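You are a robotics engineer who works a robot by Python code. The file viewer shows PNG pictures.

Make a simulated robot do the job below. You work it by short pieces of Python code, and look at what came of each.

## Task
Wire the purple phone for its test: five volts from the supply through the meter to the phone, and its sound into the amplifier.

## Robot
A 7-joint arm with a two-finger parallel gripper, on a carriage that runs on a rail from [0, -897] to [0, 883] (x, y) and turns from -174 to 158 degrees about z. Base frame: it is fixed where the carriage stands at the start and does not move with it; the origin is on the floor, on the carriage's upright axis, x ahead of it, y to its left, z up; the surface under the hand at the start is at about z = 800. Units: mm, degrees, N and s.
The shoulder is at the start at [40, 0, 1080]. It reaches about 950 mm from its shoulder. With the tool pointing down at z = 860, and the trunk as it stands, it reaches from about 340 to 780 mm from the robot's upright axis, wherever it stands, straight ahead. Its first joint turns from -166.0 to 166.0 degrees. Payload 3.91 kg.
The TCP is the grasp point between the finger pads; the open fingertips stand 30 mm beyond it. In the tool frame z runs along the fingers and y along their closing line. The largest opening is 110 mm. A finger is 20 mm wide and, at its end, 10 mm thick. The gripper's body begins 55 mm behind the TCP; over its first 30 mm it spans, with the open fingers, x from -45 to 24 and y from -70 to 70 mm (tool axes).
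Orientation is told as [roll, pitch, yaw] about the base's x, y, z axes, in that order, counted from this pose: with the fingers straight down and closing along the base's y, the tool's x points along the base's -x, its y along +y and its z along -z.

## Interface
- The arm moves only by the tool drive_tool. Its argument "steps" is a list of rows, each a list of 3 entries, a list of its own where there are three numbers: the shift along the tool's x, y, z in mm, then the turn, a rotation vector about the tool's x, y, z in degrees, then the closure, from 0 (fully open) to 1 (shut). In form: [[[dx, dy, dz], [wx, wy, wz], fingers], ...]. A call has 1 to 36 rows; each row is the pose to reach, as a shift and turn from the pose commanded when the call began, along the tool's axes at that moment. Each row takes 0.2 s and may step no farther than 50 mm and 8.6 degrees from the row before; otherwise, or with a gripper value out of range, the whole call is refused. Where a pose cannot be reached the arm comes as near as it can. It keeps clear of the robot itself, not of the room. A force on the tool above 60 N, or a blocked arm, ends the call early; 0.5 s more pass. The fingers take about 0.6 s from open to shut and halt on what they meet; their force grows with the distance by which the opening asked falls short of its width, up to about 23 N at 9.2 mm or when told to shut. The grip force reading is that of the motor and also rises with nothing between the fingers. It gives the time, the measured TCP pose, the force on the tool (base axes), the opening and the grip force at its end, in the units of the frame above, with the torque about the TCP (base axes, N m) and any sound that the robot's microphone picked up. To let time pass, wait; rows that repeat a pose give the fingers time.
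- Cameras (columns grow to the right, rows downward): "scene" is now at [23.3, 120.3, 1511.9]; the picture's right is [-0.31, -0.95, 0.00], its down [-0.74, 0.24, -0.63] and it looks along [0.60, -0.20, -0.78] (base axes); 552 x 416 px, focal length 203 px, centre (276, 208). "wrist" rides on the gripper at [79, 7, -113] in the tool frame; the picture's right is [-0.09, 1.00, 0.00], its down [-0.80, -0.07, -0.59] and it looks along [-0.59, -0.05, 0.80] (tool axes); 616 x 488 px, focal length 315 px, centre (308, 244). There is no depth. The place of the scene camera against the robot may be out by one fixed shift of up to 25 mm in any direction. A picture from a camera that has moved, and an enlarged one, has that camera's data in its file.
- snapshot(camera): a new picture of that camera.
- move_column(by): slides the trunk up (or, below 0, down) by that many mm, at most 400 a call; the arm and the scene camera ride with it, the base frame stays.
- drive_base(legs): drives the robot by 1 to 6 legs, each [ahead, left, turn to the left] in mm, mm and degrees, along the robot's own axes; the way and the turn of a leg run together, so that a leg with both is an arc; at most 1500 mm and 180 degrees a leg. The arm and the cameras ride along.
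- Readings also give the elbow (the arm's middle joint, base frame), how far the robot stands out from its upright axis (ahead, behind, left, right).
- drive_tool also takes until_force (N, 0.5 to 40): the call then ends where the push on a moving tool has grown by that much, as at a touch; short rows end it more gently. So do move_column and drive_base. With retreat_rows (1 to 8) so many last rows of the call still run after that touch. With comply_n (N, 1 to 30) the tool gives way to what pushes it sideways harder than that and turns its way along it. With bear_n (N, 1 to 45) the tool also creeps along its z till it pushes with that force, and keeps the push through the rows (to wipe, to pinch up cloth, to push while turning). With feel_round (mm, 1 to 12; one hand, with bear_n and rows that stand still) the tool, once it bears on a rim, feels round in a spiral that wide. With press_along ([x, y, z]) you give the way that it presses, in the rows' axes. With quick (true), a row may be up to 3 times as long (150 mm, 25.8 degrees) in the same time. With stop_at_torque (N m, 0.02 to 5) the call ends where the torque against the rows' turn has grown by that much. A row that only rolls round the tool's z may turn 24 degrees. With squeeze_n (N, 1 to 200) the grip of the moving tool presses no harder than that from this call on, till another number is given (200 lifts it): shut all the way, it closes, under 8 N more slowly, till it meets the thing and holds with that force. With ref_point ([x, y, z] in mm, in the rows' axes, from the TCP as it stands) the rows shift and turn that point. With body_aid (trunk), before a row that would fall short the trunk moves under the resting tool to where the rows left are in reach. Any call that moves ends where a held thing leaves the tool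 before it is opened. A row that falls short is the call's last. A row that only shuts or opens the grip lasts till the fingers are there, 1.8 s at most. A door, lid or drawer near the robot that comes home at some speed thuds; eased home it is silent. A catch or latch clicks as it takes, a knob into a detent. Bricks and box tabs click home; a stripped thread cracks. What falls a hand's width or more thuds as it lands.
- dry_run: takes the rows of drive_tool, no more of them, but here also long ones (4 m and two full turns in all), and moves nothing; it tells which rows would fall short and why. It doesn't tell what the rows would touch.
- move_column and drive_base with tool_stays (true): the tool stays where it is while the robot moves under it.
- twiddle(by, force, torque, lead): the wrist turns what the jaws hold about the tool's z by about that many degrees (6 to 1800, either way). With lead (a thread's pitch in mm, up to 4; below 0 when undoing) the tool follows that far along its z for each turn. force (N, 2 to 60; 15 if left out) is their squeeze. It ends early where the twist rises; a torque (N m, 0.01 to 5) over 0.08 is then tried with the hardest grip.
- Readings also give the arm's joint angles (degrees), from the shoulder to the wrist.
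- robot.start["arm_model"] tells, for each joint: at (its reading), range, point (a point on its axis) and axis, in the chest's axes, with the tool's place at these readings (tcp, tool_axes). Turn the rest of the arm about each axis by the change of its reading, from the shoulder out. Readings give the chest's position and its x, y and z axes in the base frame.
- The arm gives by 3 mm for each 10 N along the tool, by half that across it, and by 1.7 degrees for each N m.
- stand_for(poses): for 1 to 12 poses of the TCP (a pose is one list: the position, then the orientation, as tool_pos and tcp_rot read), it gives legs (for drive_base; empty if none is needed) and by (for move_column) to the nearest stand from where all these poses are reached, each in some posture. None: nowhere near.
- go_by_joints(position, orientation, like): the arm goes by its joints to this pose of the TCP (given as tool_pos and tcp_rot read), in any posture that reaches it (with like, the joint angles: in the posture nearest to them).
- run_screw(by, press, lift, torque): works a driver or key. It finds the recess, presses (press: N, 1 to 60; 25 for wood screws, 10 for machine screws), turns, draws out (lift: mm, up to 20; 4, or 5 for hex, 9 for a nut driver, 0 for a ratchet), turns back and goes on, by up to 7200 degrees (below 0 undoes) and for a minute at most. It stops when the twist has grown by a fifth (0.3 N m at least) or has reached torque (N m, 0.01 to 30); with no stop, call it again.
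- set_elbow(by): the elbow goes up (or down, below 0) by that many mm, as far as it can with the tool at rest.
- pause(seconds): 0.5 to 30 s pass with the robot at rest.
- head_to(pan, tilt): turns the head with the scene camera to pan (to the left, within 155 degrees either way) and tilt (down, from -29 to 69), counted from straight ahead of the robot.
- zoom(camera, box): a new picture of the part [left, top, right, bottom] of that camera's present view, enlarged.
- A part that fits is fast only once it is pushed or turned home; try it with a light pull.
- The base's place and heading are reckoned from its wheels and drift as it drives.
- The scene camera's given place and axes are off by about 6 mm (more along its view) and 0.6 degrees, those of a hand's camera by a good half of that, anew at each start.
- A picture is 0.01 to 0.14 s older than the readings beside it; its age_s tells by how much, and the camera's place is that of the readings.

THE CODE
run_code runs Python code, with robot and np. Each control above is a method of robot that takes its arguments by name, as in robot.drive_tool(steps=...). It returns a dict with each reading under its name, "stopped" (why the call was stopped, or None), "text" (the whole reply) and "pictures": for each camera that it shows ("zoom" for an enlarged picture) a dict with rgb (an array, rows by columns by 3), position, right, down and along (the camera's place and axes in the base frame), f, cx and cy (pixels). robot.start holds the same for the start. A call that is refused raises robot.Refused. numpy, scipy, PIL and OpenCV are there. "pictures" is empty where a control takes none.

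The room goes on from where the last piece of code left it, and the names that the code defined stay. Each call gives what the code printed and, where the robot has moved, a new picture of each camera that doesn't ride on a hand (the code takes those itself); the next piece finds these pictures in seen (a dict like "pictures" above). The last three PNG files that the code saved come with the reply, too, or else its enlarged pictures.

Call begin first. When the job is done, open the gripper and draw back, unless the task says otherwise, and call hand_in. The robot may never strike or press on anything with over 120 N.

Request:
begin()

```text
The code runs in /workdir/runs/start0.
t: 0.0
tool_pos: [495.2, -15.9, 1182.8]
tcp_rot: [0.0, 0.0, 0.1]
force: [-0.1, -0.1, 0.1]
moment: [0.01, 0.0, 0.03]
opening: 109.9
finger_force: 0.1
joint angles: [-4.9, 9.4, -8.0, 96.4, 1.4, 74.3, -3.3]
elbow: [140.3, -0.8, 1447.7]
trunk travel left (down, up): [-525.0, 65.0]
robot x, y, heading: [-1.2, -3.7, 0.1]
stands out: [541.0, 209.0, 1093.0, 1107.0]
chest position: [-0.2, 0.9, 1079.8]
chest axes: [[1.0, 0.0, 0.0], [0.0, 1.0, 0.0], [0.0, 0.0, 1.0]]
head pan, tilt: [-18.1, 51.0]
at 0 s; pictures: scene
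```

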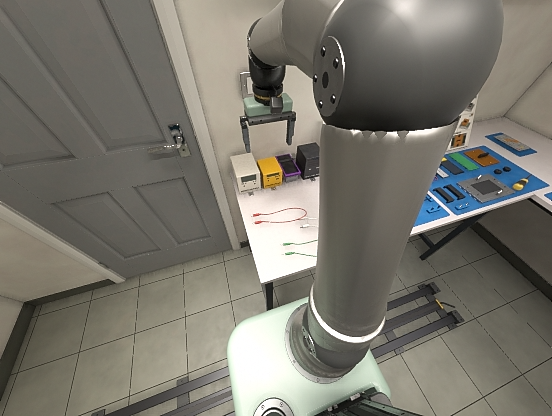

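```python
from PIL import Image
import json
def save(p,name):
    Image.fromarray(np.asarray(p['rgb']).astype(np.uint8)).save(name)
r=robot.snapshot(camera='wrist'); print(r['text'])
w=r['pictures']['wrist']; save(w,'w.png')
print({k:v for k,v in w.items() if k!='rgb'})
z=robot.zoom(camera='scene',box=[220,130,350,270]); print(z['pictures'].keys()); save(z['pictures']['zoom'],'z.png')
print(robot.start.keys()); print(robot.start['arm_model'])
```

```text
taken
{'position': array([ 416.6,   -9.9, 1296.7]), 'right': array([ 8.790e-02,  9.961e-01, -5.000e-04]), 'down': array([ 0.8006, -0.0704,  0.5951]), 'along': array([ 0.5928, -0.0528, -0.8037]), 'f': 315.3, 'cx': 308.0, 'cy': 244.0, 'age_s': 0.041}
dict_keys(['zoom'])
dict_keys(['stopped', 'text', 't', 'tool_pos', 'tcp_rot', 'force', 'moment', 'opening', 'finger_force', 'joint angles', 'elbow', 'trunk travel left (down, up)', 'robot x, y, heading', 'stands out', 'chest position', 'chest axes', 'head pan, tilt', 'pictures', 'arm_model'])
{'at': [-4.94, 9.44, -8.03, 96.37, 1.35, 74.29, -3.34], 'range': [[-164.0, 164.0], [-84.0, 118.0], [-147.0, 147.0], [2.0, 147.0], [-164.0, 164.0], [-115.0, 115.0], [-172.0, 172.0]], 'point': [[40.0, 0.0, -160.0], [40.0, 0.0, 0.0], [58.6, 1.6, 112.5], [139.3, 3.3, 368.7], [260.3, -2.9, 373.9], [495.6, -16.7, 307.6], [495.6, -16.7, 237.6]], 'axis': [[0.0, 0.0, -1.0], [-0.0862, 0.9963, 0.0], [0.1634, 0.0141, 0.9865], [0.052, 0.9984, -0.0229], [0.961, -0.0562, -0.2708], [0.0584, 0.9983, -0.0002], [0.0, -0.0002, -1.0]], 'slides': [False, False, False, False, False, False, False], 'tcp': [495.6, -16.7, 102.6], 'tool_axes': [[-1.0, 0.0001, 0.0], [0.0001, 1.0, -0.0002], [0.0, -0.0002, -1.0]]}
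at 0 s; pictures: w.png, z.png
```

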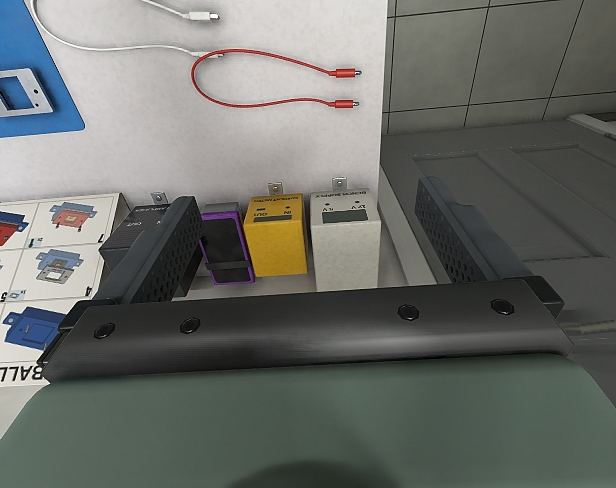

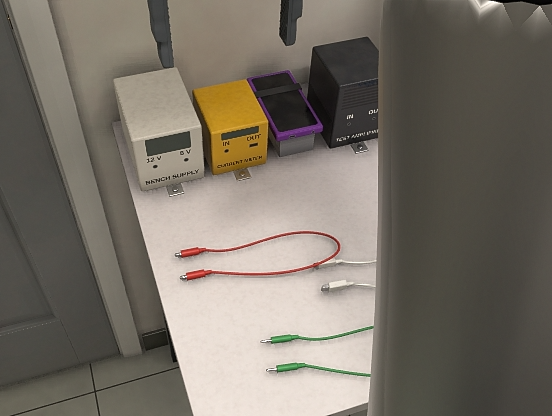

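```python
def zoom(cam,box,name,rot=False):
    z=robot.zoom(camera=cam,box=box)['pictures']['zoom']
    a=np.asarray(z['rgb']).astype(np.uint8)
    if rot: a=a[::-1,::-1]
    Image.fromarray(a).save(name)
    return z
z1=zoom('wrist',[230,160,390,290],'z1.png',True)
z2=zoom('wrist',[90,160,260,300],'z2.png',True)
z3=zoom('wrist',[160,0,380,140],'z3.png',True)
print({k:v for k,v in z1.items() if k!='rgb'}, z1['rgb'].shape)
print({k:v for k,v in robot.start['pictures']['scene'].items() if k!='rgb'})
```

```text
{'position': array([ 416.6,   -9.9, 1296.7]), 'right': array([ 8.790e-02,  9.961e-01, -5.000e-04]), 'down': array([ 0.8006, -0.0704,  0.5951]), 'along': array([ 0.5928, -0.0528, -0.8037]), 'f': 1183.7, 'cx': 300.5, 'cy': 315.3, 'age_s': 0.041} (488, 616, 3)
{'position': array([  23.3,  120.3, 1511.9]), 'right': array([-0.3112, -0.9503,  0.    ]), 'down': array([-0.7383,  0.2418, -0.6296]), 'along': array([ 0.5984, -0.196 , -0.7769]), 'f': 202.8, 'cx': 276.0, 'cy': 208.0, 'age_s': 0.024}
at 0 s; pictures: z1.png, z2.png, z3.png
```

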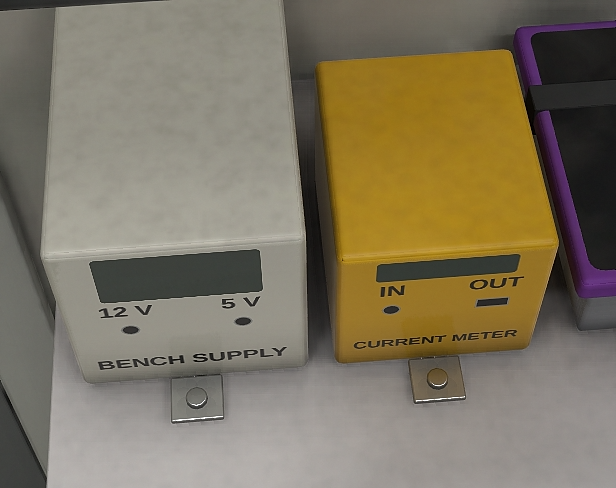

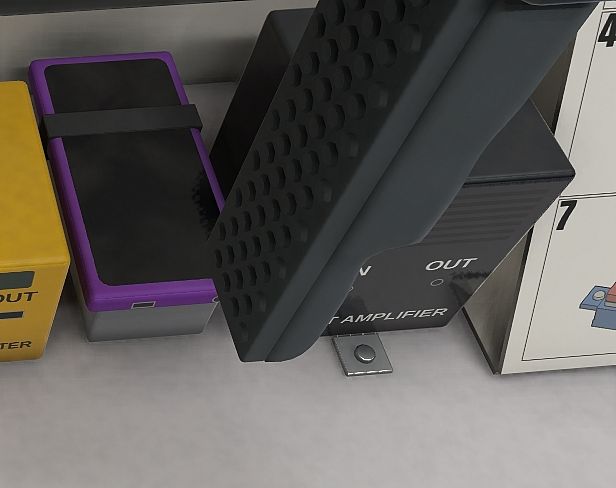

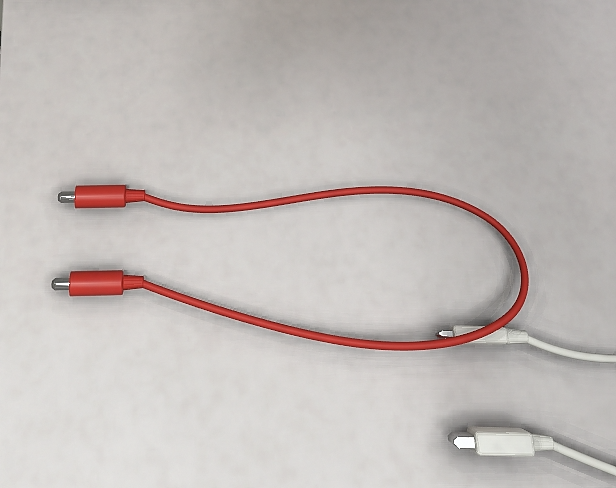

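```python
from scipy.spatial.transform import Rotation as Rot
import cv2, time
np.set_printoptions(precision=2,suppress=True)
R0=np.diag([-1.,1,-1])
def rpy2R(rpy): return Rot.from_euler('xyz',rpy,degrees=True).as_matrix()@R0
def R2rpy(R): return Rot.from_matrix(R@R0.T).as_euler('xyz',degrees=True)
S={'last':robot.start,'grip':0.0}
def upd(r):
    if 'tool_pos' in r: S['last']=r
    return r
def pose():
    r=S['last']; return np.array(r['tool_pos'],float), rpy2R(r['tcp_rot'])
def brief(r):
    print('t',r.get('t'),'pos',r['tool_pos'],'rot',r['tcp_rot'],'F',r['force'],'M',r['moment'],'open',r['opening'],'ff',r['finger_force'],'stop',r['stopped'])
    ex=[l for l in r['text'].split('\n') if not any(l.startswith(k) for k in ['t:','tool_pos','tcp_rot','force:','moment','opening','finger_force','joint angles','elbow','trunk travel','robot x','stands out','chest','head pan'])]
    if ex: print('   ',ex)
def rows_to(p1,R1,p0=None,R0_=None,grip=None,step=30,astep=6,nmin=1):
    if p0 is None: p0,R0_=pose()
    g=S['grip'] if grip is None else grip
    d=R0_.T@(np.array(p1,float)-p0); w=Rot.from_matrix(R0_.T@R1).as_rotvec(degrees=True)
    n=int(max(nmin,np.ceil(np.linalg.norm(d)/step),np.ceil(np.linalg.norm(w)/astep)))
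    return [[(d*(i/n)).tolist(),(w*(i/n)).tolist(),g] for i in range(1,n+1)]
def go(p1,R1=None,grip=None,step=30,astep=6,hold=1,quiet=False,**kw):
    p0,Rc=pose()
    if R1 is None: R1=Rc
    R1=np.array(R1,float)
    if R1.shape==(3,): R1=rpy2R(R1)
    if grip is not None: S['grip']=grip
    rows=rows_to(p1,R1,step=step,astep=astep)
    if len(rows)+hold>36:
        k=30
        r=upd(robot.drive_tool(steps=rows[:k],**kw))
        if r['stopped']: brief(r); return r
        return go(p1,R1,None,step,astep,hold,quiet,**kw)
    rows+= [rows[-1]]*hold
    r=upd(robot.drive_tool(steps=rows,**kw))
    if not quiet: brief(r)
    return r
def snap(name=None,rot=True,cam='wrist'):
    p=robot.snapshot(camera=cam)['pictures'][cam]
    if name:
        a=np.asarray(p['rgb']).astype(np.uint8)
        Image.fromarray(a).save(name)
    return p
def ray(p,u,v):
    d=np.array(p['along'])+np.array(p['right'])*(u-p['cx'])/p['f']+np.array(p['down'])*(v-p['cy'])/p['f']
    return np.array(p['position'],float), d/np.linalg.norm(d)
def onz(p,u,v,z):
    o,d=ray(p,u,v); return o+d*(z-o[2])/d[2]
def proj(p,X):
    d=np.array(X,float)-p['position']; zc=d@p['along']
    return np.array([p['cx']+p['f']*(d@p['right'])/zc,p['cy']+p['f']*(d@p['down'])/zc])
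def tri(obs):
    A=np.zeros((3,3));b=np.zeros(3)
    for p,u,v in obs:
        o,d=ray(p,u,v); M=np.eye(3)-np.outer(d,d); A+=M;b+=M@o
    X=np.linalg.solve(A,b)
    return X,[np.round(proj(p,X)-[u,v],1).tolist() for p,u,v in obs]
w0=w
for nm,uv in dict(red1=(345,73),red2=(343,104),wh1=(200,15),wh2=(205,55),bsL=(372,192),bsR=(311,192),tab=(340,183),amptab=(159,197)).items(): print(nm,onz(w0,*uv,800))
r=go([450,-130,1150],[0,10,0])
w1=snap('w.png')
```

```text
red1 [491.08  35.19 800.  ]
red2 [531.51  31.51 800.  ]
wh1 [ 409.05 -147.71  800.  ]
wh2 [ 452.64 -153.74  800.  ]
bsL [680.17  78.76 800.  ]
bsR [670.83 -27.37 800.  ]
tab [658.13  23.57 800.  ]
amptab [ 657.06 -295.52  800.  ]
t 1.6 pos [451.4, -130.0, 1150.6] rot [0.1, 9.7, 0.1] F [-0.3, 0.3, -0.3] M [0.0, 0.03, 0.01] open 109.9 ff 0.1 stop None
    ["joints allow a turn about the tool's z of: [250.0, -160.0]"]
at 2 s; pictures: scene, w.png
```

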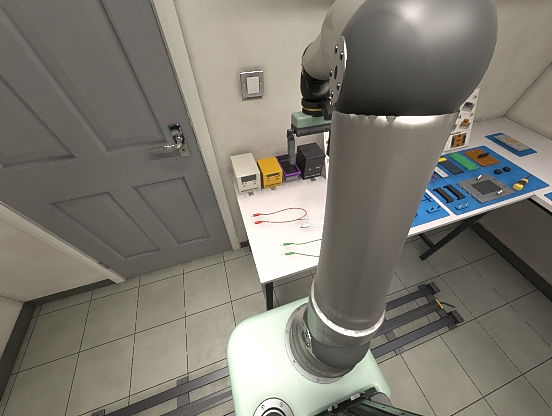

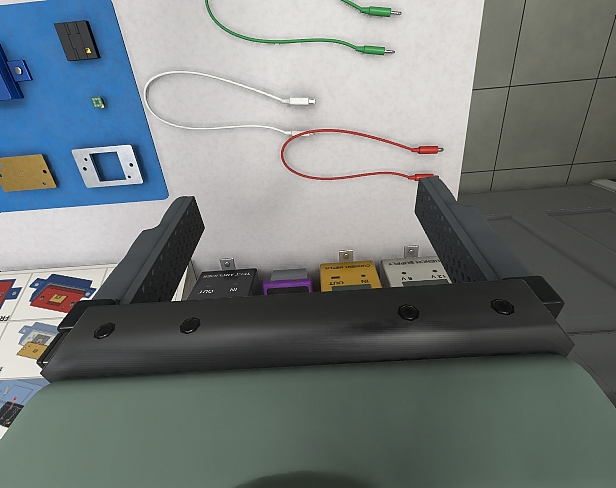

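```python
r=go([400,-130,1100],[0,20,0])
w2=snap('w2.png')
r=go([480,-130,1000],[0,-15,0])
w3=snap('w3.png')
```

```text
t 2.6 pos [397.8, -131.0, 1097.7] rot [0.0, 20.0, -0.2] F [0.3, -0.3, -0.3] M [-0.02, 0.02, -0.01] open 109.9 ff 0.0 stop None
    ["joints allow a turn about the tool's z of: [260.0, -160.0]"]
t 4.3 pos [481.1, -130.5, 1002.1] rot [-0.1, -14.9, 0.1] F [0.1, -0.3, -0.1] M [-0.02, 0.0, -0.05] open 109.9 ff 0.1 stop None
    ["joints allow a turn about the tool's z of: [250.0, -210.0]"]
at 4 s; pictures: scene, w2.png, w3.png
```

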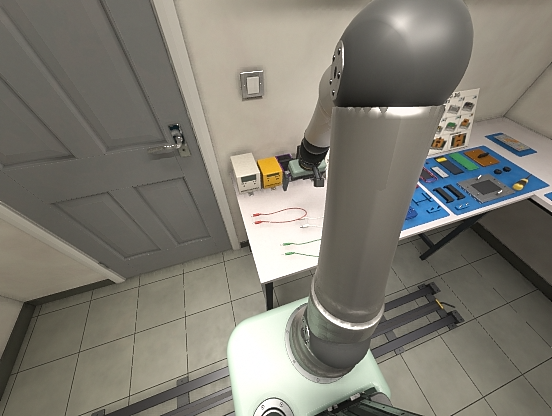

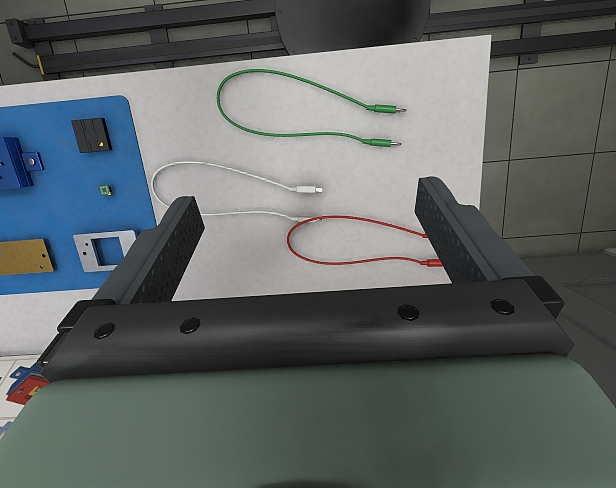

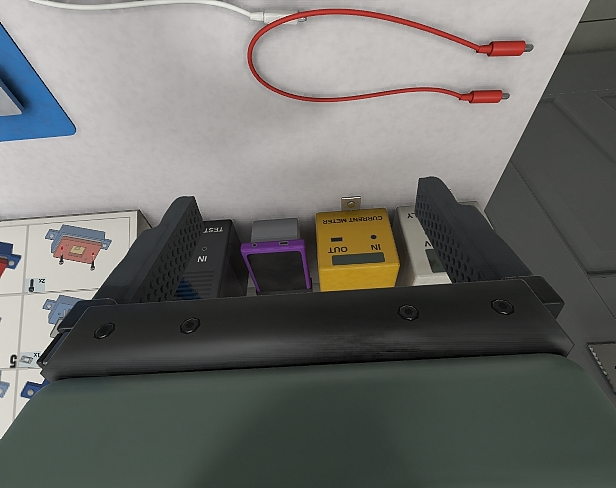

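```python
r=go([560,-170,930],[0,-25,0])
w4=snap('w4.png')
z4a=zoom('wrist',[190,120,330,260],'z1.png',True)
z4b=zoom('wrist',[290,120,430,260],'z2.png',True)
```

```text
t 5.5 pos [557.7, -168.8, 927.5] rot [-0.3, -24.7, 0.2] F [0.2, 0.0, 0.3] M [-0.03, 0.01, 0.01] open 109.9 ff 0.0 stop None
    ["joints allow a turn about the tool's z of: [260.0, -210.0]"]
at 6 s; pictures: scene, w4.png, z1.png, z2.png
```

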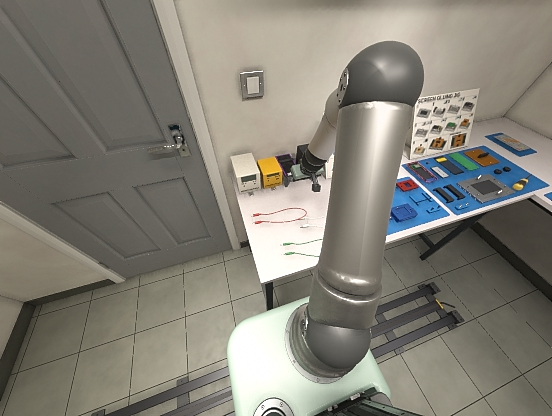

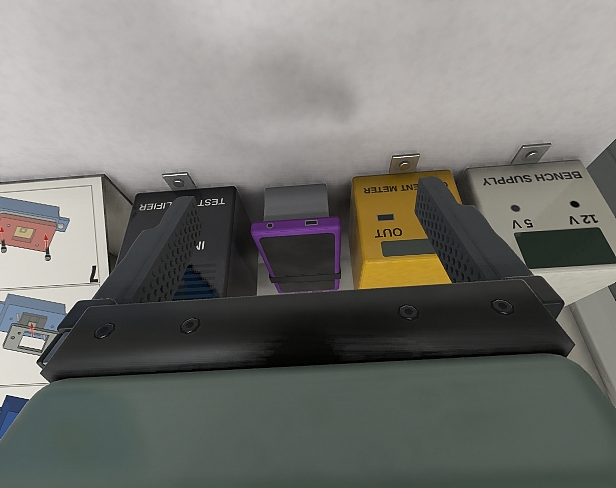

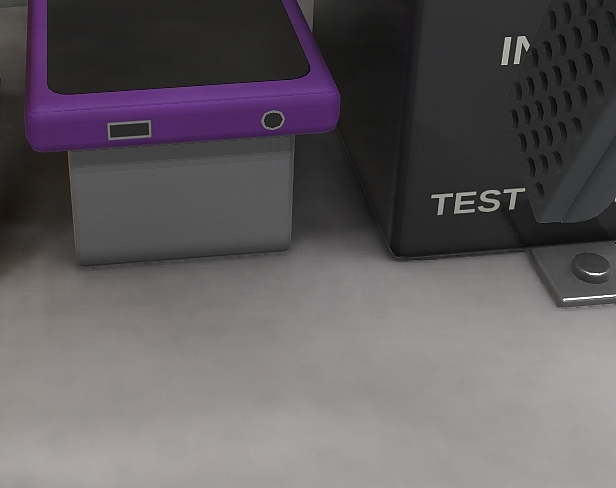

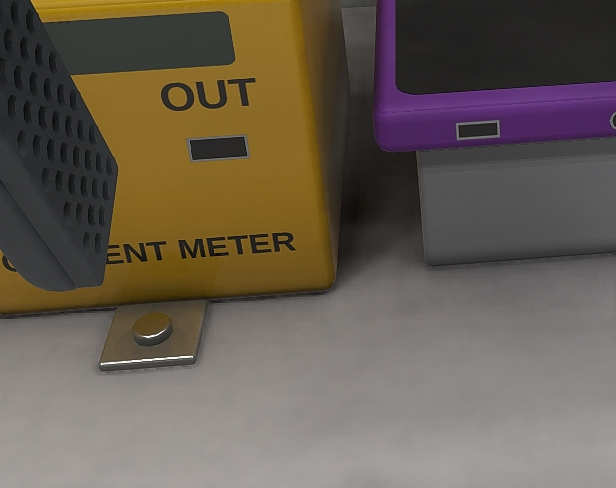

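```python
def flip(p):
    q=dict(p); a=np.asarray(p['rgb']).astype(np.uint8); H,W=a.shape[:2]
    q['rgb']=a[::-1,::-1].copy(); q['right']=-np.array(p['right']); q['down']=-np.array(p['down']); q['cx']=W-p['cx']; q['cy']=H-p['cy']
    return q
Z1,Z2,Z3,Z4a,Z4b=[flip(z) for z in (z1,z2,z3,z4a,z4b)]
pts={}
for nm,obs in dict(
 usbA=[(Z1,492.5,302.5),(Z4b,219,148),(w3,336.5,239.5)],
 usbC=[(Z2,143,305),(Z4a,129.5,129.5),(w3,284.5,243)],
 jackP=[(Z4a,273,120),(w3,254,244.5),(Z2,215,299)],
 mIN=[(Z1,391.5,310),(w3,373.5,236.5)],
 v5=[(Z1,243,321),(w4,515,208)],
 v12=[(Z1,131,329.5),(w4,575,203.5)],
 ampIN=[(w3,204.5,248.5),(Z2,349,288)],
 mscrew=[(Z1,437,378),(Z4b,152,325),(w3,351,203.5)],
 mtabL=[(Z1,414,403),(Z4b,100,370)],
 mtopR=[(Z1,557,241),(w3,318,272)],
 ).items():
    X,e=tri(obs); pts[nm]=X; print(nm,X,e)
for nm,obs in dict(red1=[(Z3,97,283),(w3,508,48),(w1,428,149.5)],red2=[(Z3,101,197),(w3,486,96.5)],whA=[(Z3,505,441),(w1,298,101),(w2,306,189)],g1=[(w1,380,11.5),(w2,385,109)],g2=[(w1,375,50),(w2,379,143)]).items():
    X,e=tri(obs); pts[nm]=X; print(nm,X,e)
print(w4['position'],w4['along']); print(S['last']['text'])
```

```text
usbA [ 668.26 -109.3   851.78] [[0.2, 0.3], [1.2, 1.2], [0.3, 0.4]]
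usbC [ 668.18 -172.32  851.93] [[-1.1, 0.8], [0.7, 0.8], [-0.3, 0.6]]
jackP [ 669.6  -208.64  850.19] [[2.2, 2.8], [0.7, 0.7], [0.9, 0.3]]
mIN [670.06 -65.5  849.08] [[-0.1, 0.1], [-0.1, 0.1]]
v5 [669.7   -1.44 850.67] [[0.5, -0.6], [0.3, -0.3]]
v12 [669.7   46.52 850.58] [[0.3, -0.3], [0.2, -0.1]]
ampIN [ 669.78 -272.09  850.4 ] [[-0.9, 0.4], [-2.6, 0.7]]
mscrew [656.76 -87.32 806.43] [[0.6, 0.6], [1.4, 5.4], [0.5, 1.3]]
mtabL [647.27 -75.46 803.43] [[0.3, -0.3], [-0.5, 0.5]]
mtopR [ 672.27 -132.61  892.39] [[2.5, -1.5], [0.8, -0.5]]
red1 [489.72  34.45 809.23] [[0.9, 0.6], [-0.4, -0.4], [0.6, 0.4]]
red2 [529.96  32.02 807.95] [[0.4, -0.6], [0.3, -0.3]]
whA [ 410.73 -144.06  816.48] [[0.1, 0.7], [0.5, 0.3], [-0.5, -0.0]]
g1 [322.64 -38.76 815.43] [[-0.4, 0.1], [0.4, -0.1]]
g2 [361.35 -45.45 814.79] [[-1.4, 0.4], [1.4, -0.3]]
[ 440.5 -161.5  998.3] [ 0.87 -0.05 -0.48]
t: 5.5
tool_pos: [557.7, -168.8, 927.5]
tcp_rot: [-0.3, -24.7, 0.2]
force: [0.2, 0.0, 0.3]
moment: [-0.03, 0.01, 0.01]
opening: 109.9
finger_force: 0.0
joint angles: [24.8, 30.8, 4.4, 114.2, 28.1, 13.5, -47.8]
elbow: [245.6, -92.0, 1386.1]
joints allow a turn about the tool's z of: [260.0, -210.0]
trunk travel left (down, up): [-525.0, 65.0]
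robot x, y, heading: [-1.2, -3.7, 0.1]
stands out: [580.0, 209.0, 1093.0, 1107.0]
chest position: [-0.3, 1.0, 1079.8]
chest axes: [[1.0, 0.0, 0.0001], [0.0, 1.0, 0.0], [-0.0001, 0.0, 1.0]]
head pan, tilt: [-18.1, 51.0]
at 6 s; pictures: none, as the robot has not moved
```

```python
def mosaic(n=3,rowsel=None):
    # sharp full picture from n x n zooms (same pose)
    base=robot.snapshot(camera='wrist')['pictures']['wrist']
    W,H=616,488
    out=np.zeros((H*n,W*n,3),np.uint8); f=base['f']*n; cx=base['cx']*n; cy=base['cy']*n
    for j in range(n):
        if j*H/n>300: continue
        for i in range(n):
            z=robot.zoom(camera='wrist',box=[i*W/n,j*H/n,(i+1)*W/n,(j+1)*H/n])['pictures']['zoom']
            s=f/z['f']
            M=np.array([[s,0,cx-0.5-s*(z['cx']-0.5)],[0,s,cy-0.5-s*(z['cy']-0.5)]])
            im=cv2.warpAffine(np.asarray(z['rgb']).astype(np.uint8),M,(W*n,H*n),flags=cv2.INTER_LINEAR,borderMode=cv2.BORDER_REPLICATE)
            out[j*H:(j+1)*H,i*W:(i+1)*W]=im[j*H:(j+1)*H,i*W:(i+1)*W]
    q=dict(base); q.update(rgb=out,f=f,cx=cx,cy=cy); q['tcp']=pose()
    return q
t0=time.time()
V=[]
V.append(mosaic(4)); print(time.time()-t0)
save(flip(V[-1]),'m.png')
z=robot.zoom(camera='wrist',box=[154,122,308,244])['pictures']['zoom']; print({k:v for k,v in z.items() if k!='rgb'})
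```

```text
18.011548280715942
{'position': array([ 440.5, -161.5,  998.3]), 'right': array([0.08, 1.  , 0.03]), 'down': array([ 0.48, -0.07,  0.88]), 'along': array([ 0.87, -0.05, -0.48]), 'f': 1261.4, 'cx': 616.0, 'cy': 488.0, 'age_s': 0.024}
at 6 s; pictures: none, as the robot has not moved
```

```python
for p_,r_ in [([540,-60,930],[0,-25,0]),([560,-230,930],[0,-25,0]),([560,-60,960],[0,-10,-35]),([560,-160,960],[0,-10,35])]:
    go(p_,r_); go(p_,r_,quiet=True); V.append(mosaic(3))
def sheet(L,name,cols=2,w=924):
    ims=[cv2.resize(flip(v)['rgb'],(w,int(w*488/616)),interpolation=cv2.INTER_AREA)[int(w*488/616*0.33):] for v in L]
    while len(ims)%cols: ims.append(ims[0]*0)
    Image.fromarray(np.vstack([np.hstack(ims[i:i+cols]) for i in range(0,len(ims),cols)])).save(name)
sheet(V[1:],'m.png')
```

```text
t 7.0 pos [541.3, -60.7, 931.4] rot [0.1, -24.8, 0.0] F [0.0, -0.2, 0.4] M [-0.02, -0.02, -0.01] open 109.9 ff 0.0 stop None
    ["joints allow a turn about the tool's z of: [250.0, -230.0]"]
t 9.3 pos [560.6, -231.7, 930.7] rot [0.1, -25.2, -0.5] F [-0.3, 0.1, 0.2] M [0.01, 0.0, -0.03] open 109.9 ff 0.1 stop None
    ["joints allow a turn about the tool's z of: [260.0, -200.0]"]
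t 12.0 pos [558.5, -58.9, 959.6] rot [0.2, -10.3, -35.3] F [-0.5, 0.9, 0.1] M [-0.03, 0.01, 0.02] open 109.9 ff 0.0 stop None
    ["joints allow a turn about the tool's z of: [190.0, -250.0]"]
t 15.3 pos [560.7, -158.0, 961.0] rot [-0.2, -10.1, 35.6] F [-0.2, -0.1, -0.4] M [0.01, -0.01, -0.01] open 109.9 ff 0.1 stop None
    ["joints allow a turn about the tool's z of: [270.0, -160.0]"]
at 16 s; pictures: scene, m.png
```

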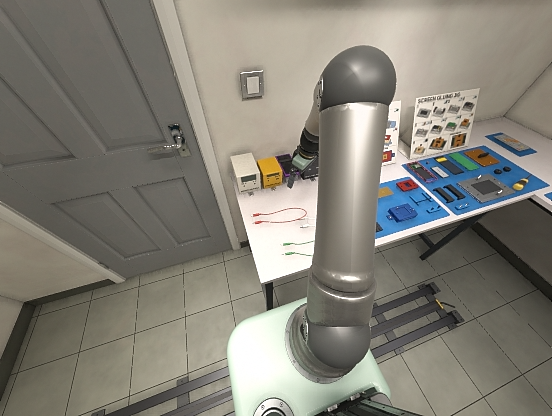

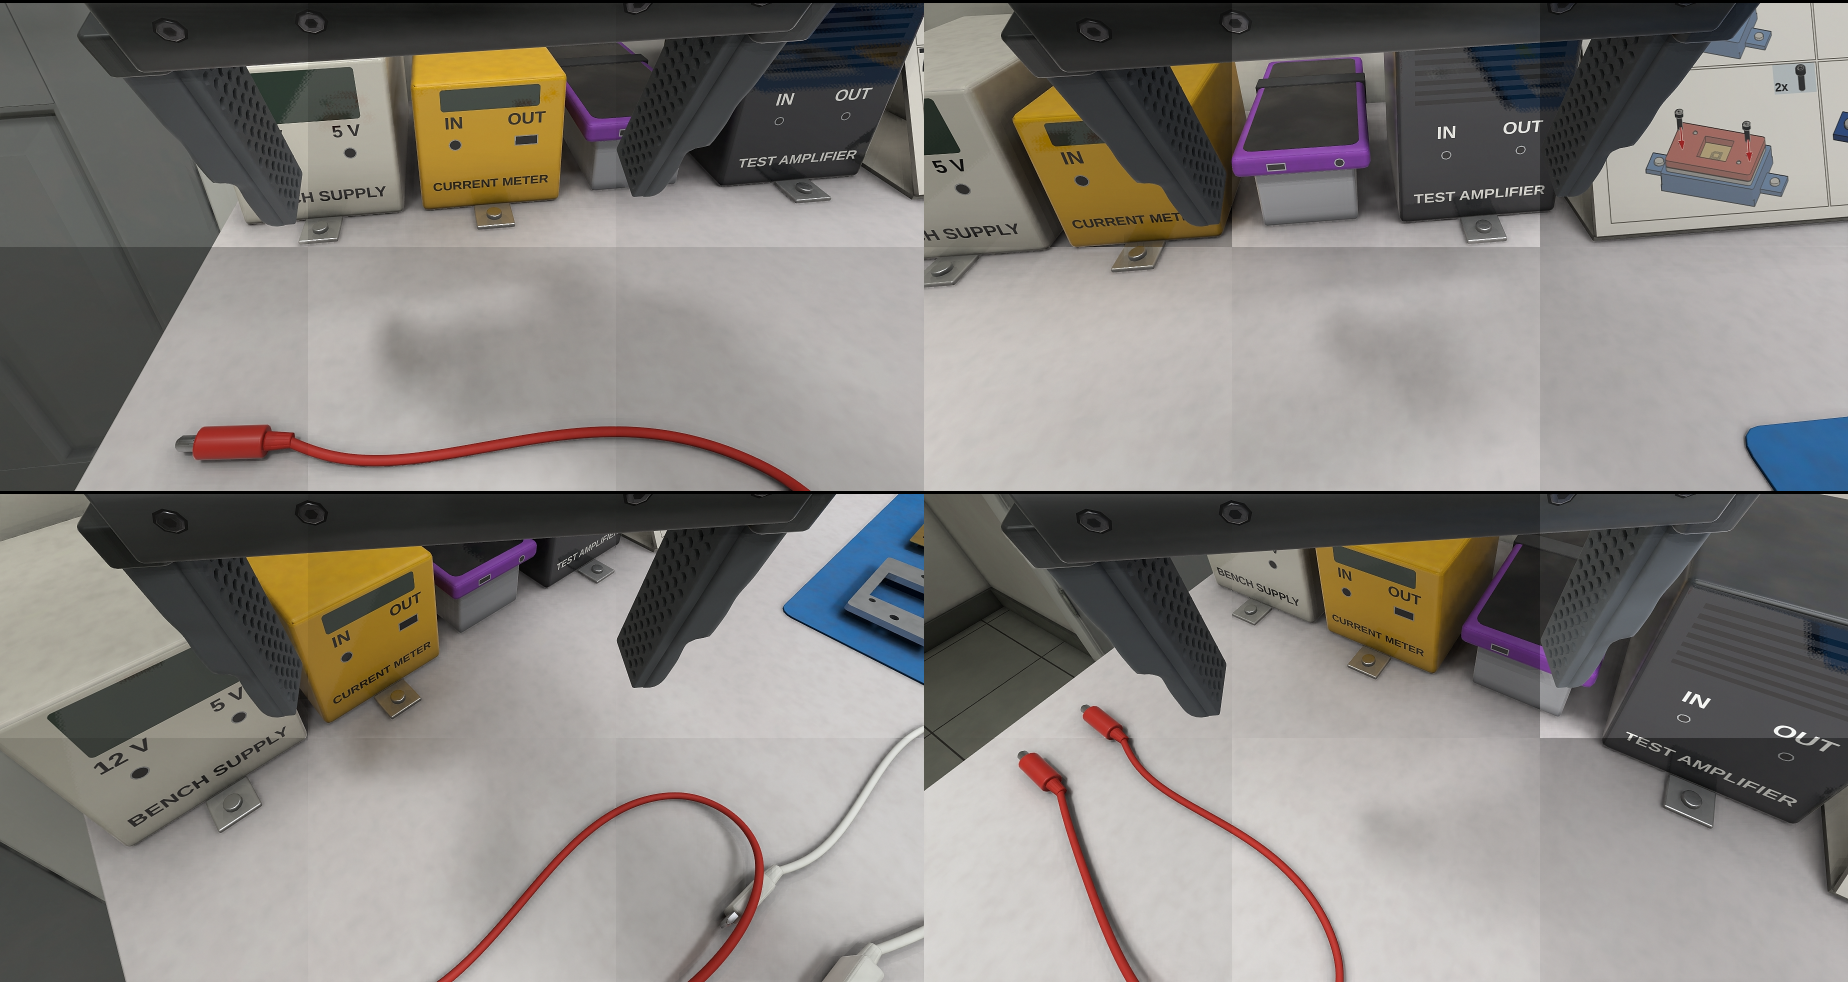

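```python
for p_,r_ in [([520,20,920],[0,0,0]),([500,50,920],[0,0,90]),([460,-100,920],[0,0,90]),([380,-20,920],[0,0,90]),([430,-130,920],[0,0,0]),([420,-130,920],[0,0,-70]),([370,-40,920],[0,5,0])]:
    go(p_,r_); go(p_,r_,quiet=True); V.append(mosaic(3))
sheet(V[5:9],'m.png');sheet(V[9:],'m2.png')
```

```text
t 17.8 pos [520.2, 19.5, 919.1] rot [-0.1, -0.2, -0.4] F [0.1, -0.1, 0.5] M [-0.05, -0.01, -0.04] open 109.9 ff 0.1 stop None
    ["joints allow a turn about the tool's z of: [220.0, -230.0]"]
t 21.8 pos [499.7, 49.9, 920.5] rot [0.2, 0.1, 89.7] F [-0.8, -1.1, -0.9] M [0.0, -0.03, -0.01] open 109.9 ff 0.1 stop None
    ["joints allow a turn about the tool's z of: [310.0, -140.0]"]
t 24.0 pos [459.1, -98.6, 919.8] rot [0.0, 0.0, 89.8] F [0.5, -0.1, -0.4] M [-0.03, 0.02, 0.03] open 109.9 ff 0.1 stop None
    ["joints allow a turn about the tool's z of: [330.0, -120.0]"]
t 25.7 pos [380.6, -19.2, 920.6] rot [-0.2, -0.5, 90.2] F [0.5, -0.1, 0.4] M [0.02, 0.01, 0.02] open 109.9 ff 0.0 stop None
    ["joints allow a turn about the tool's z of: [330.0, -140.0]"]
t 29.8 pos [429.7, -129.6, 919.6] rot [-0.1, 0.4, -0.5] F [-0.1, -0.2, 0.4] M [-0.02, -0.04, 0.0] open 109.9 ff 0.2 stop None
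    ["joints allow a turn about the tool's z of: [250.0, -210.0]"]
t 33.0 pos [419.5, -131.1, 919.6] rot [0.2, 0.3, -69.8] F [0.1, 0.2, 0.0] M [-0.01, -0.03, -0.01] open 109.9 ff 0.1 stop None
    ["joints allow a turn about the tool's z of: [180.0, -280.0]"]
t 36.6 pos [370.8, -39.9, 918.4] rot [0.1, 5.1, -0.3] F [-0.6, 0.6, 0.4] M [0.02, 0.0, 0.03] open 109.9 ff 0.0 stop None
    ["joints allow a turn about the tool's z of: [240.0, -230.0]"]
at 37 s; pictures: scene, m.png, m2.png
```

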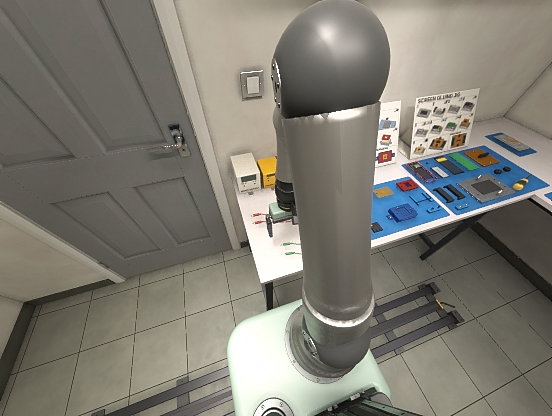

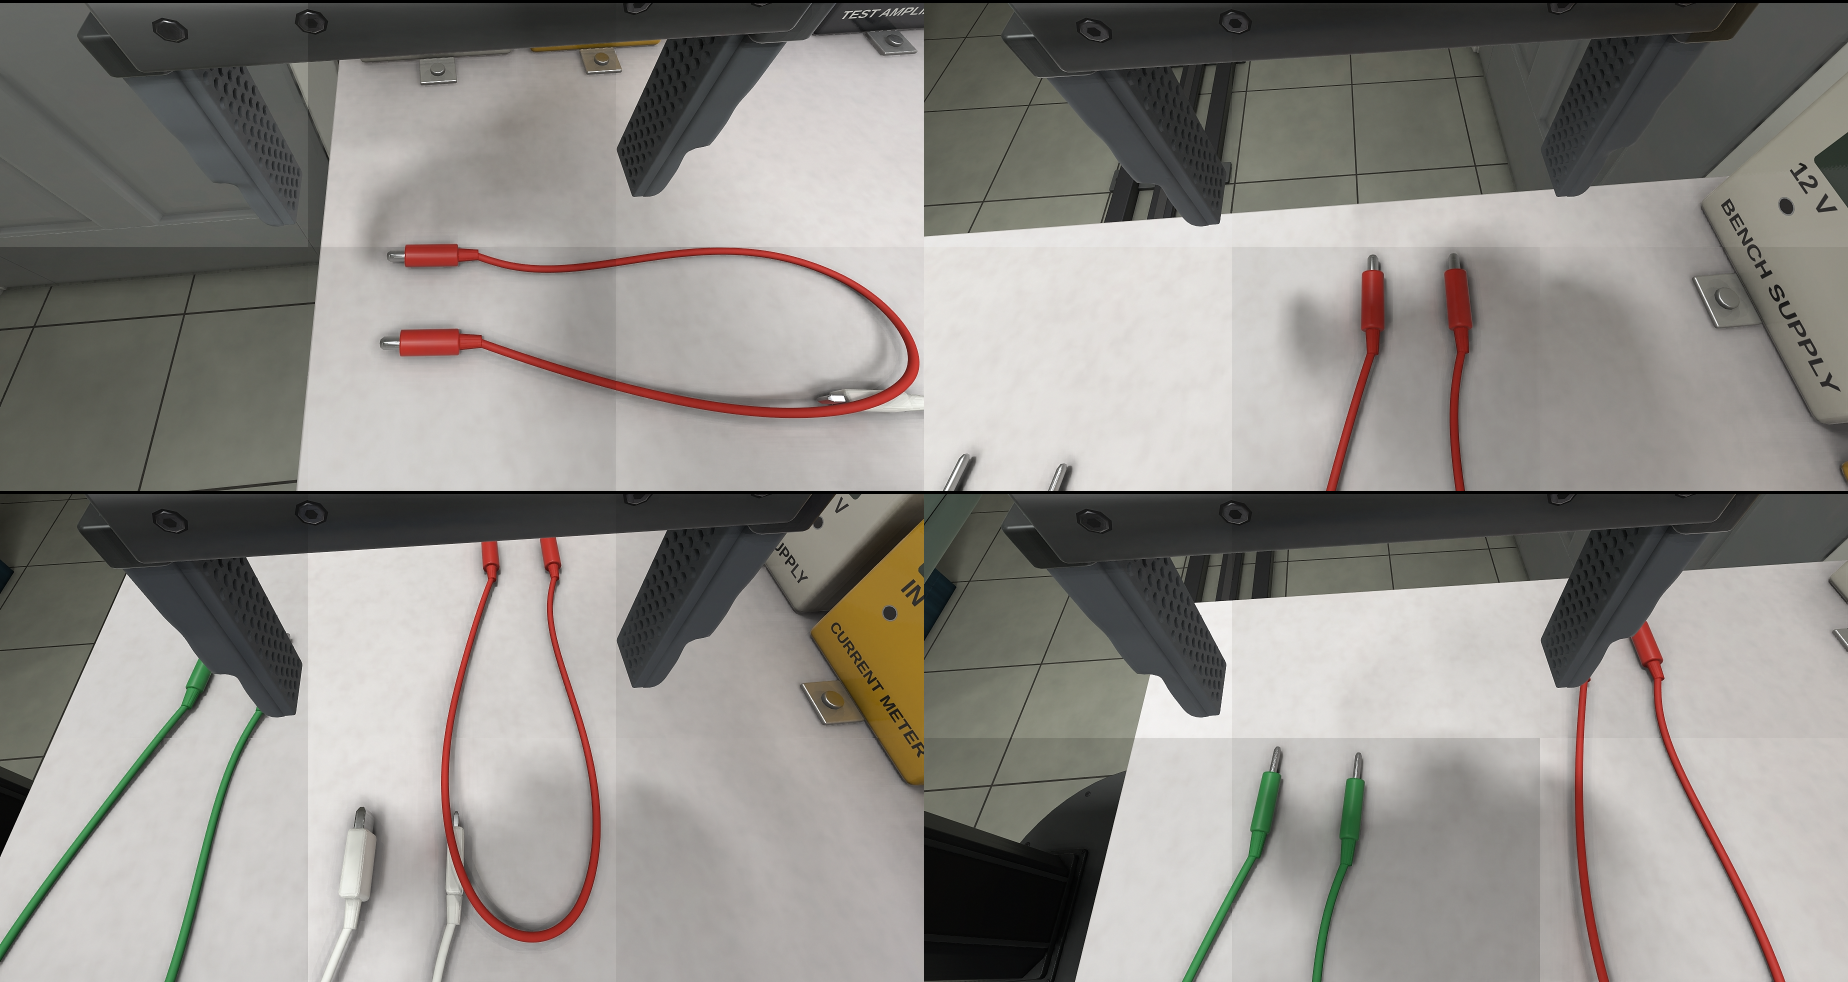

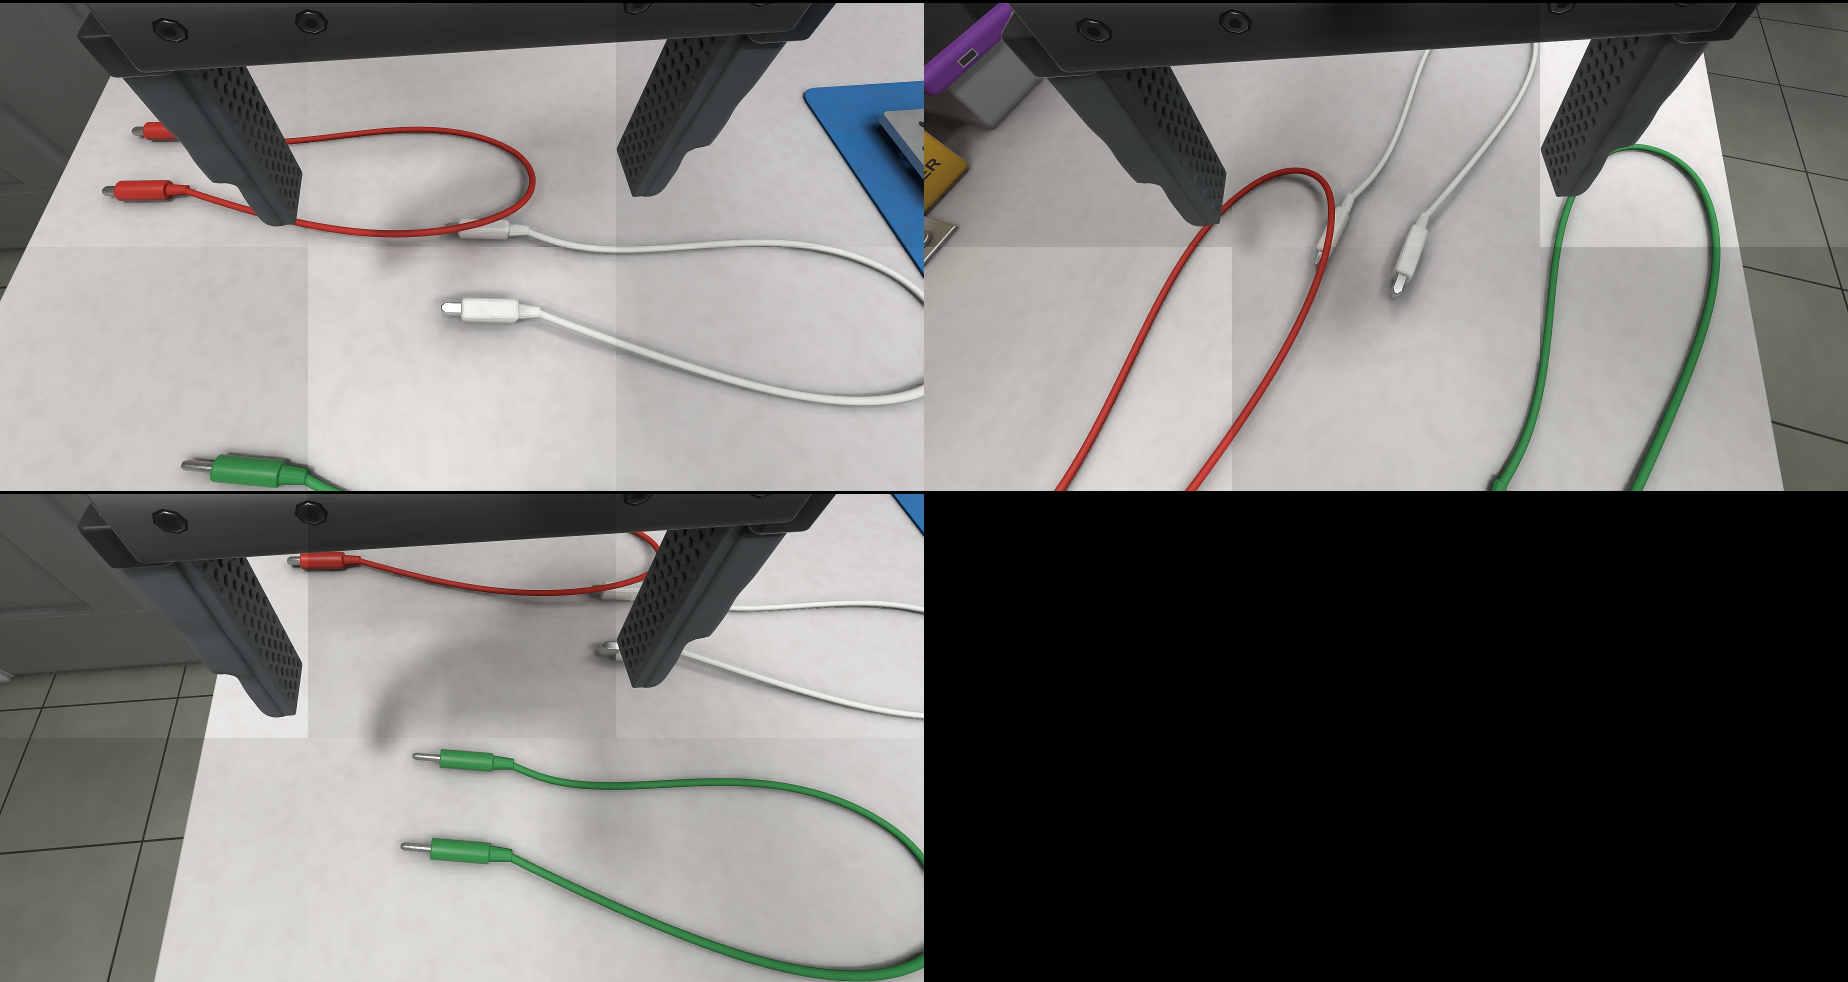

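```python
def projN(p,X):
    d=X-np.array(p['position']); zc=d@np.array(p['along'])
    return np.stack([p['cx']+p['f']*(d@np.array(p['right']))/zc,p['cy']+p['f']*(d@np.array(p['down']))/zc],-1),zc
# gripper mask in base 616x488 coordinates (open fingers)
gm=np.ones((488,616),np.uint8)
cv2.fillPoly(gm,[np.array([[0,488],[0,430],[35,360],[55,305],[90,285],[135,228],[170,192],[200,190],[210,228],[180,295],[440,280],[410,215],[413,172],[445,170],[485,205],[535,270],[560,275],[580,345],[616,400],[616,488]])],0)
gm[320:]=0
def rect(p,O,ex,ey,nx,ny,res,mask=gm):
    i,j=np.meshgrid(np.arange(nx),np.arange(ny))
    X=np.array(O,float)+i[...,None]*res*np.array(ex,float)+j[...,None]*res*np.array(ey,float)
    uv,zc=projN(p,X); uv=(uv-0.5).astype(np.float32)
    im=cv2.remap(np.asarray(p['rgb']).astype(np.uint8),uv[...,0],uv[...,1],cv2.INTER_CUBIC)
    if mask is None: return im
    s=p['rgb'].shape[1]/616
    m=cv2.remap(mask,uv[...,0]/s,uv[...,1]/s,cv2.INTER_NEAREST)*(zc>0)
    return im,m.astype(np.uint8)
def hp(im,s1,s2):
    g=np.log(im.astype(np.float32).mean(2)+8); return cv2.GaussianBlur(g,(0,0),s1)-cv2.GaussianBlur(g,(0,0),s2)
def peak(c):
    j,i=np.unravel_index(np.argmax(c),c.shape)
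    if i in(0,c.shape[1]-1) or j in (0,c.shape[0]-1): return None
    dx=0.5*(c[j,i-1]-c[j,i+1])/(c[j,i-1]-2*c[j,i]+c[j,i+1]); dy=0.5*(c[j-1,i]-c[j+1,i])/(c[j-1,i]-2*c[j,i]+c[j+1,i])
    return i+dx,j+dy,c[j,i]
def tracks(V,O,ex,ey,nx,ny,res,cent,h,sr,thr,s1,s2,maskf=None):
    Rs=[rect(v,O,ex,ey,nx,ny,res) for v in V]; H=[hp(r[0],s1,s2) for r in Rs]
    M=[r[1] if maskf is None else r[1]*maskf(r[0]) for r in Rs]
    out=[]; n=np.cross(ex,ey)
    for (ci,cj) in cent:
        if ci-h-sr<0 or cj-h-sr<0 or ci+h+sr>=nx or cj+h+sr>=ny: continue
        Xc=np.array(O)+ci*res*np.array(ex)+cj*res*np.array(ey)
        ok=[k for k in range(len(V)) if M[k][cj-h:cj+h+1,ci-h:ci+h+1].all()]
        if len(ok)<2: continue
        def q(k):
            d=Xc-V[k]['position']; return abs(d@n)/np.linalg.norm(d)**2
        ref=max(ok,key=q); T=H[ref][cj-h:cj+h+1,ci-h:ci+h+1]; obs=[(ref,)+tuple(proj(V[ref],Xc))]
        for k in ok:
            if k==ref: continue
            c=cv2.matchTemplate(H[k][cj-h-sr:cj+h+sr+1,ci-h-sr:ci+h+sr+1],T,cv2.TM_CCOEFF_NORMED); pk=peak(c)
            if pk and pk[2]>thr:
                X=Xc+(pk[0]-sr)*res*np.array(ex)+(pk[1]-sr)*res*np.array(ey); obs.append((k,)+tuple(proj(V[k],X)))
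        if len(obs)>=2: out.append((Xc,obs))
    return out,Rs
Of=np.array([669.5,90,905.]);ex=np.array([0,-1.,0]);ey=np.array([0,0,-1.]);res=0.2
fp=[(-1.4,850.5),(46.5,850.5),(-65.5,850.5),(-109.3,850.5),(-172.3,850.5),(-208.6,850.5),(-272,850.5),(-318,850.5),(-1,864),(46,864),(-65,864),(-109,864),(-272,864),(-318,864)]+[(y,818) for y in [55,40,25,10,-5,-60,-75,-90,-105,-115,-260,-275,-290,-305,-320]]
cent=[(int((90-y)/res),int((905-z)/res)) for y,z in fp]
TF,Rs=tracks(V,Of,ex,ey,2250,550,res,cent,35,30,0.7,1.5,12)
print([len(t[1]) for t in TF])
Image.fromarray(np.vstack([cv2.resize(Rs[k][0]*Rs[k][1][...,None],None,fx=.6,fy=.6,interpolation=cv2.INTER_AREA) for k in range(5)])).save('m.png')
def tm(im):
    f=im.astype(int); bad=((f.max(2)-f.min(2))>28)|(f.max(2)<90)
    return (1-cv2.dilate(bad.astype(np.uint8),np.ones((21,21),np.uint8)))
Ot=np.array([650,80,803.]);ext=np.array([0,-1.,0]);eyt=np.array([-1.,0,0])
cent=[(i,j) for i in range(60,760,50) for j in range(60,740,50)]
TT,Rt=tracks(V,Ot,ext,eyt,820,800,0.5,cent,35,16,0.55,2,7,tm)
print([len(t[1]) for t in TT])
```

```text
[3, 3, 5, 4, 5, 2, 3, 2, 3, 3, 4, 4, 3, 2, 4, 4, 4, 6, 6, 5, 5, 6, 5, 4, 5, 4, 3, 3, 3]
[5, 2, 2, 3, 3, 2, 2, 2, 4, 2, 3, 2, 5, 4, 3, 3, 3, 4, 3, 3, 2, 4, 5, 5, 4, 3, 4, 2, 6, 3, 5, 4, 4, 2, 2, 3, 4, 4, 2, 3, 2, 3, 5, 2, 2, 2, 3, 2, 2, 2, 2, 2, 4, 2, 2, 2, 3, 2, 2, 2]
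at 37 s; pictures: m.png
```

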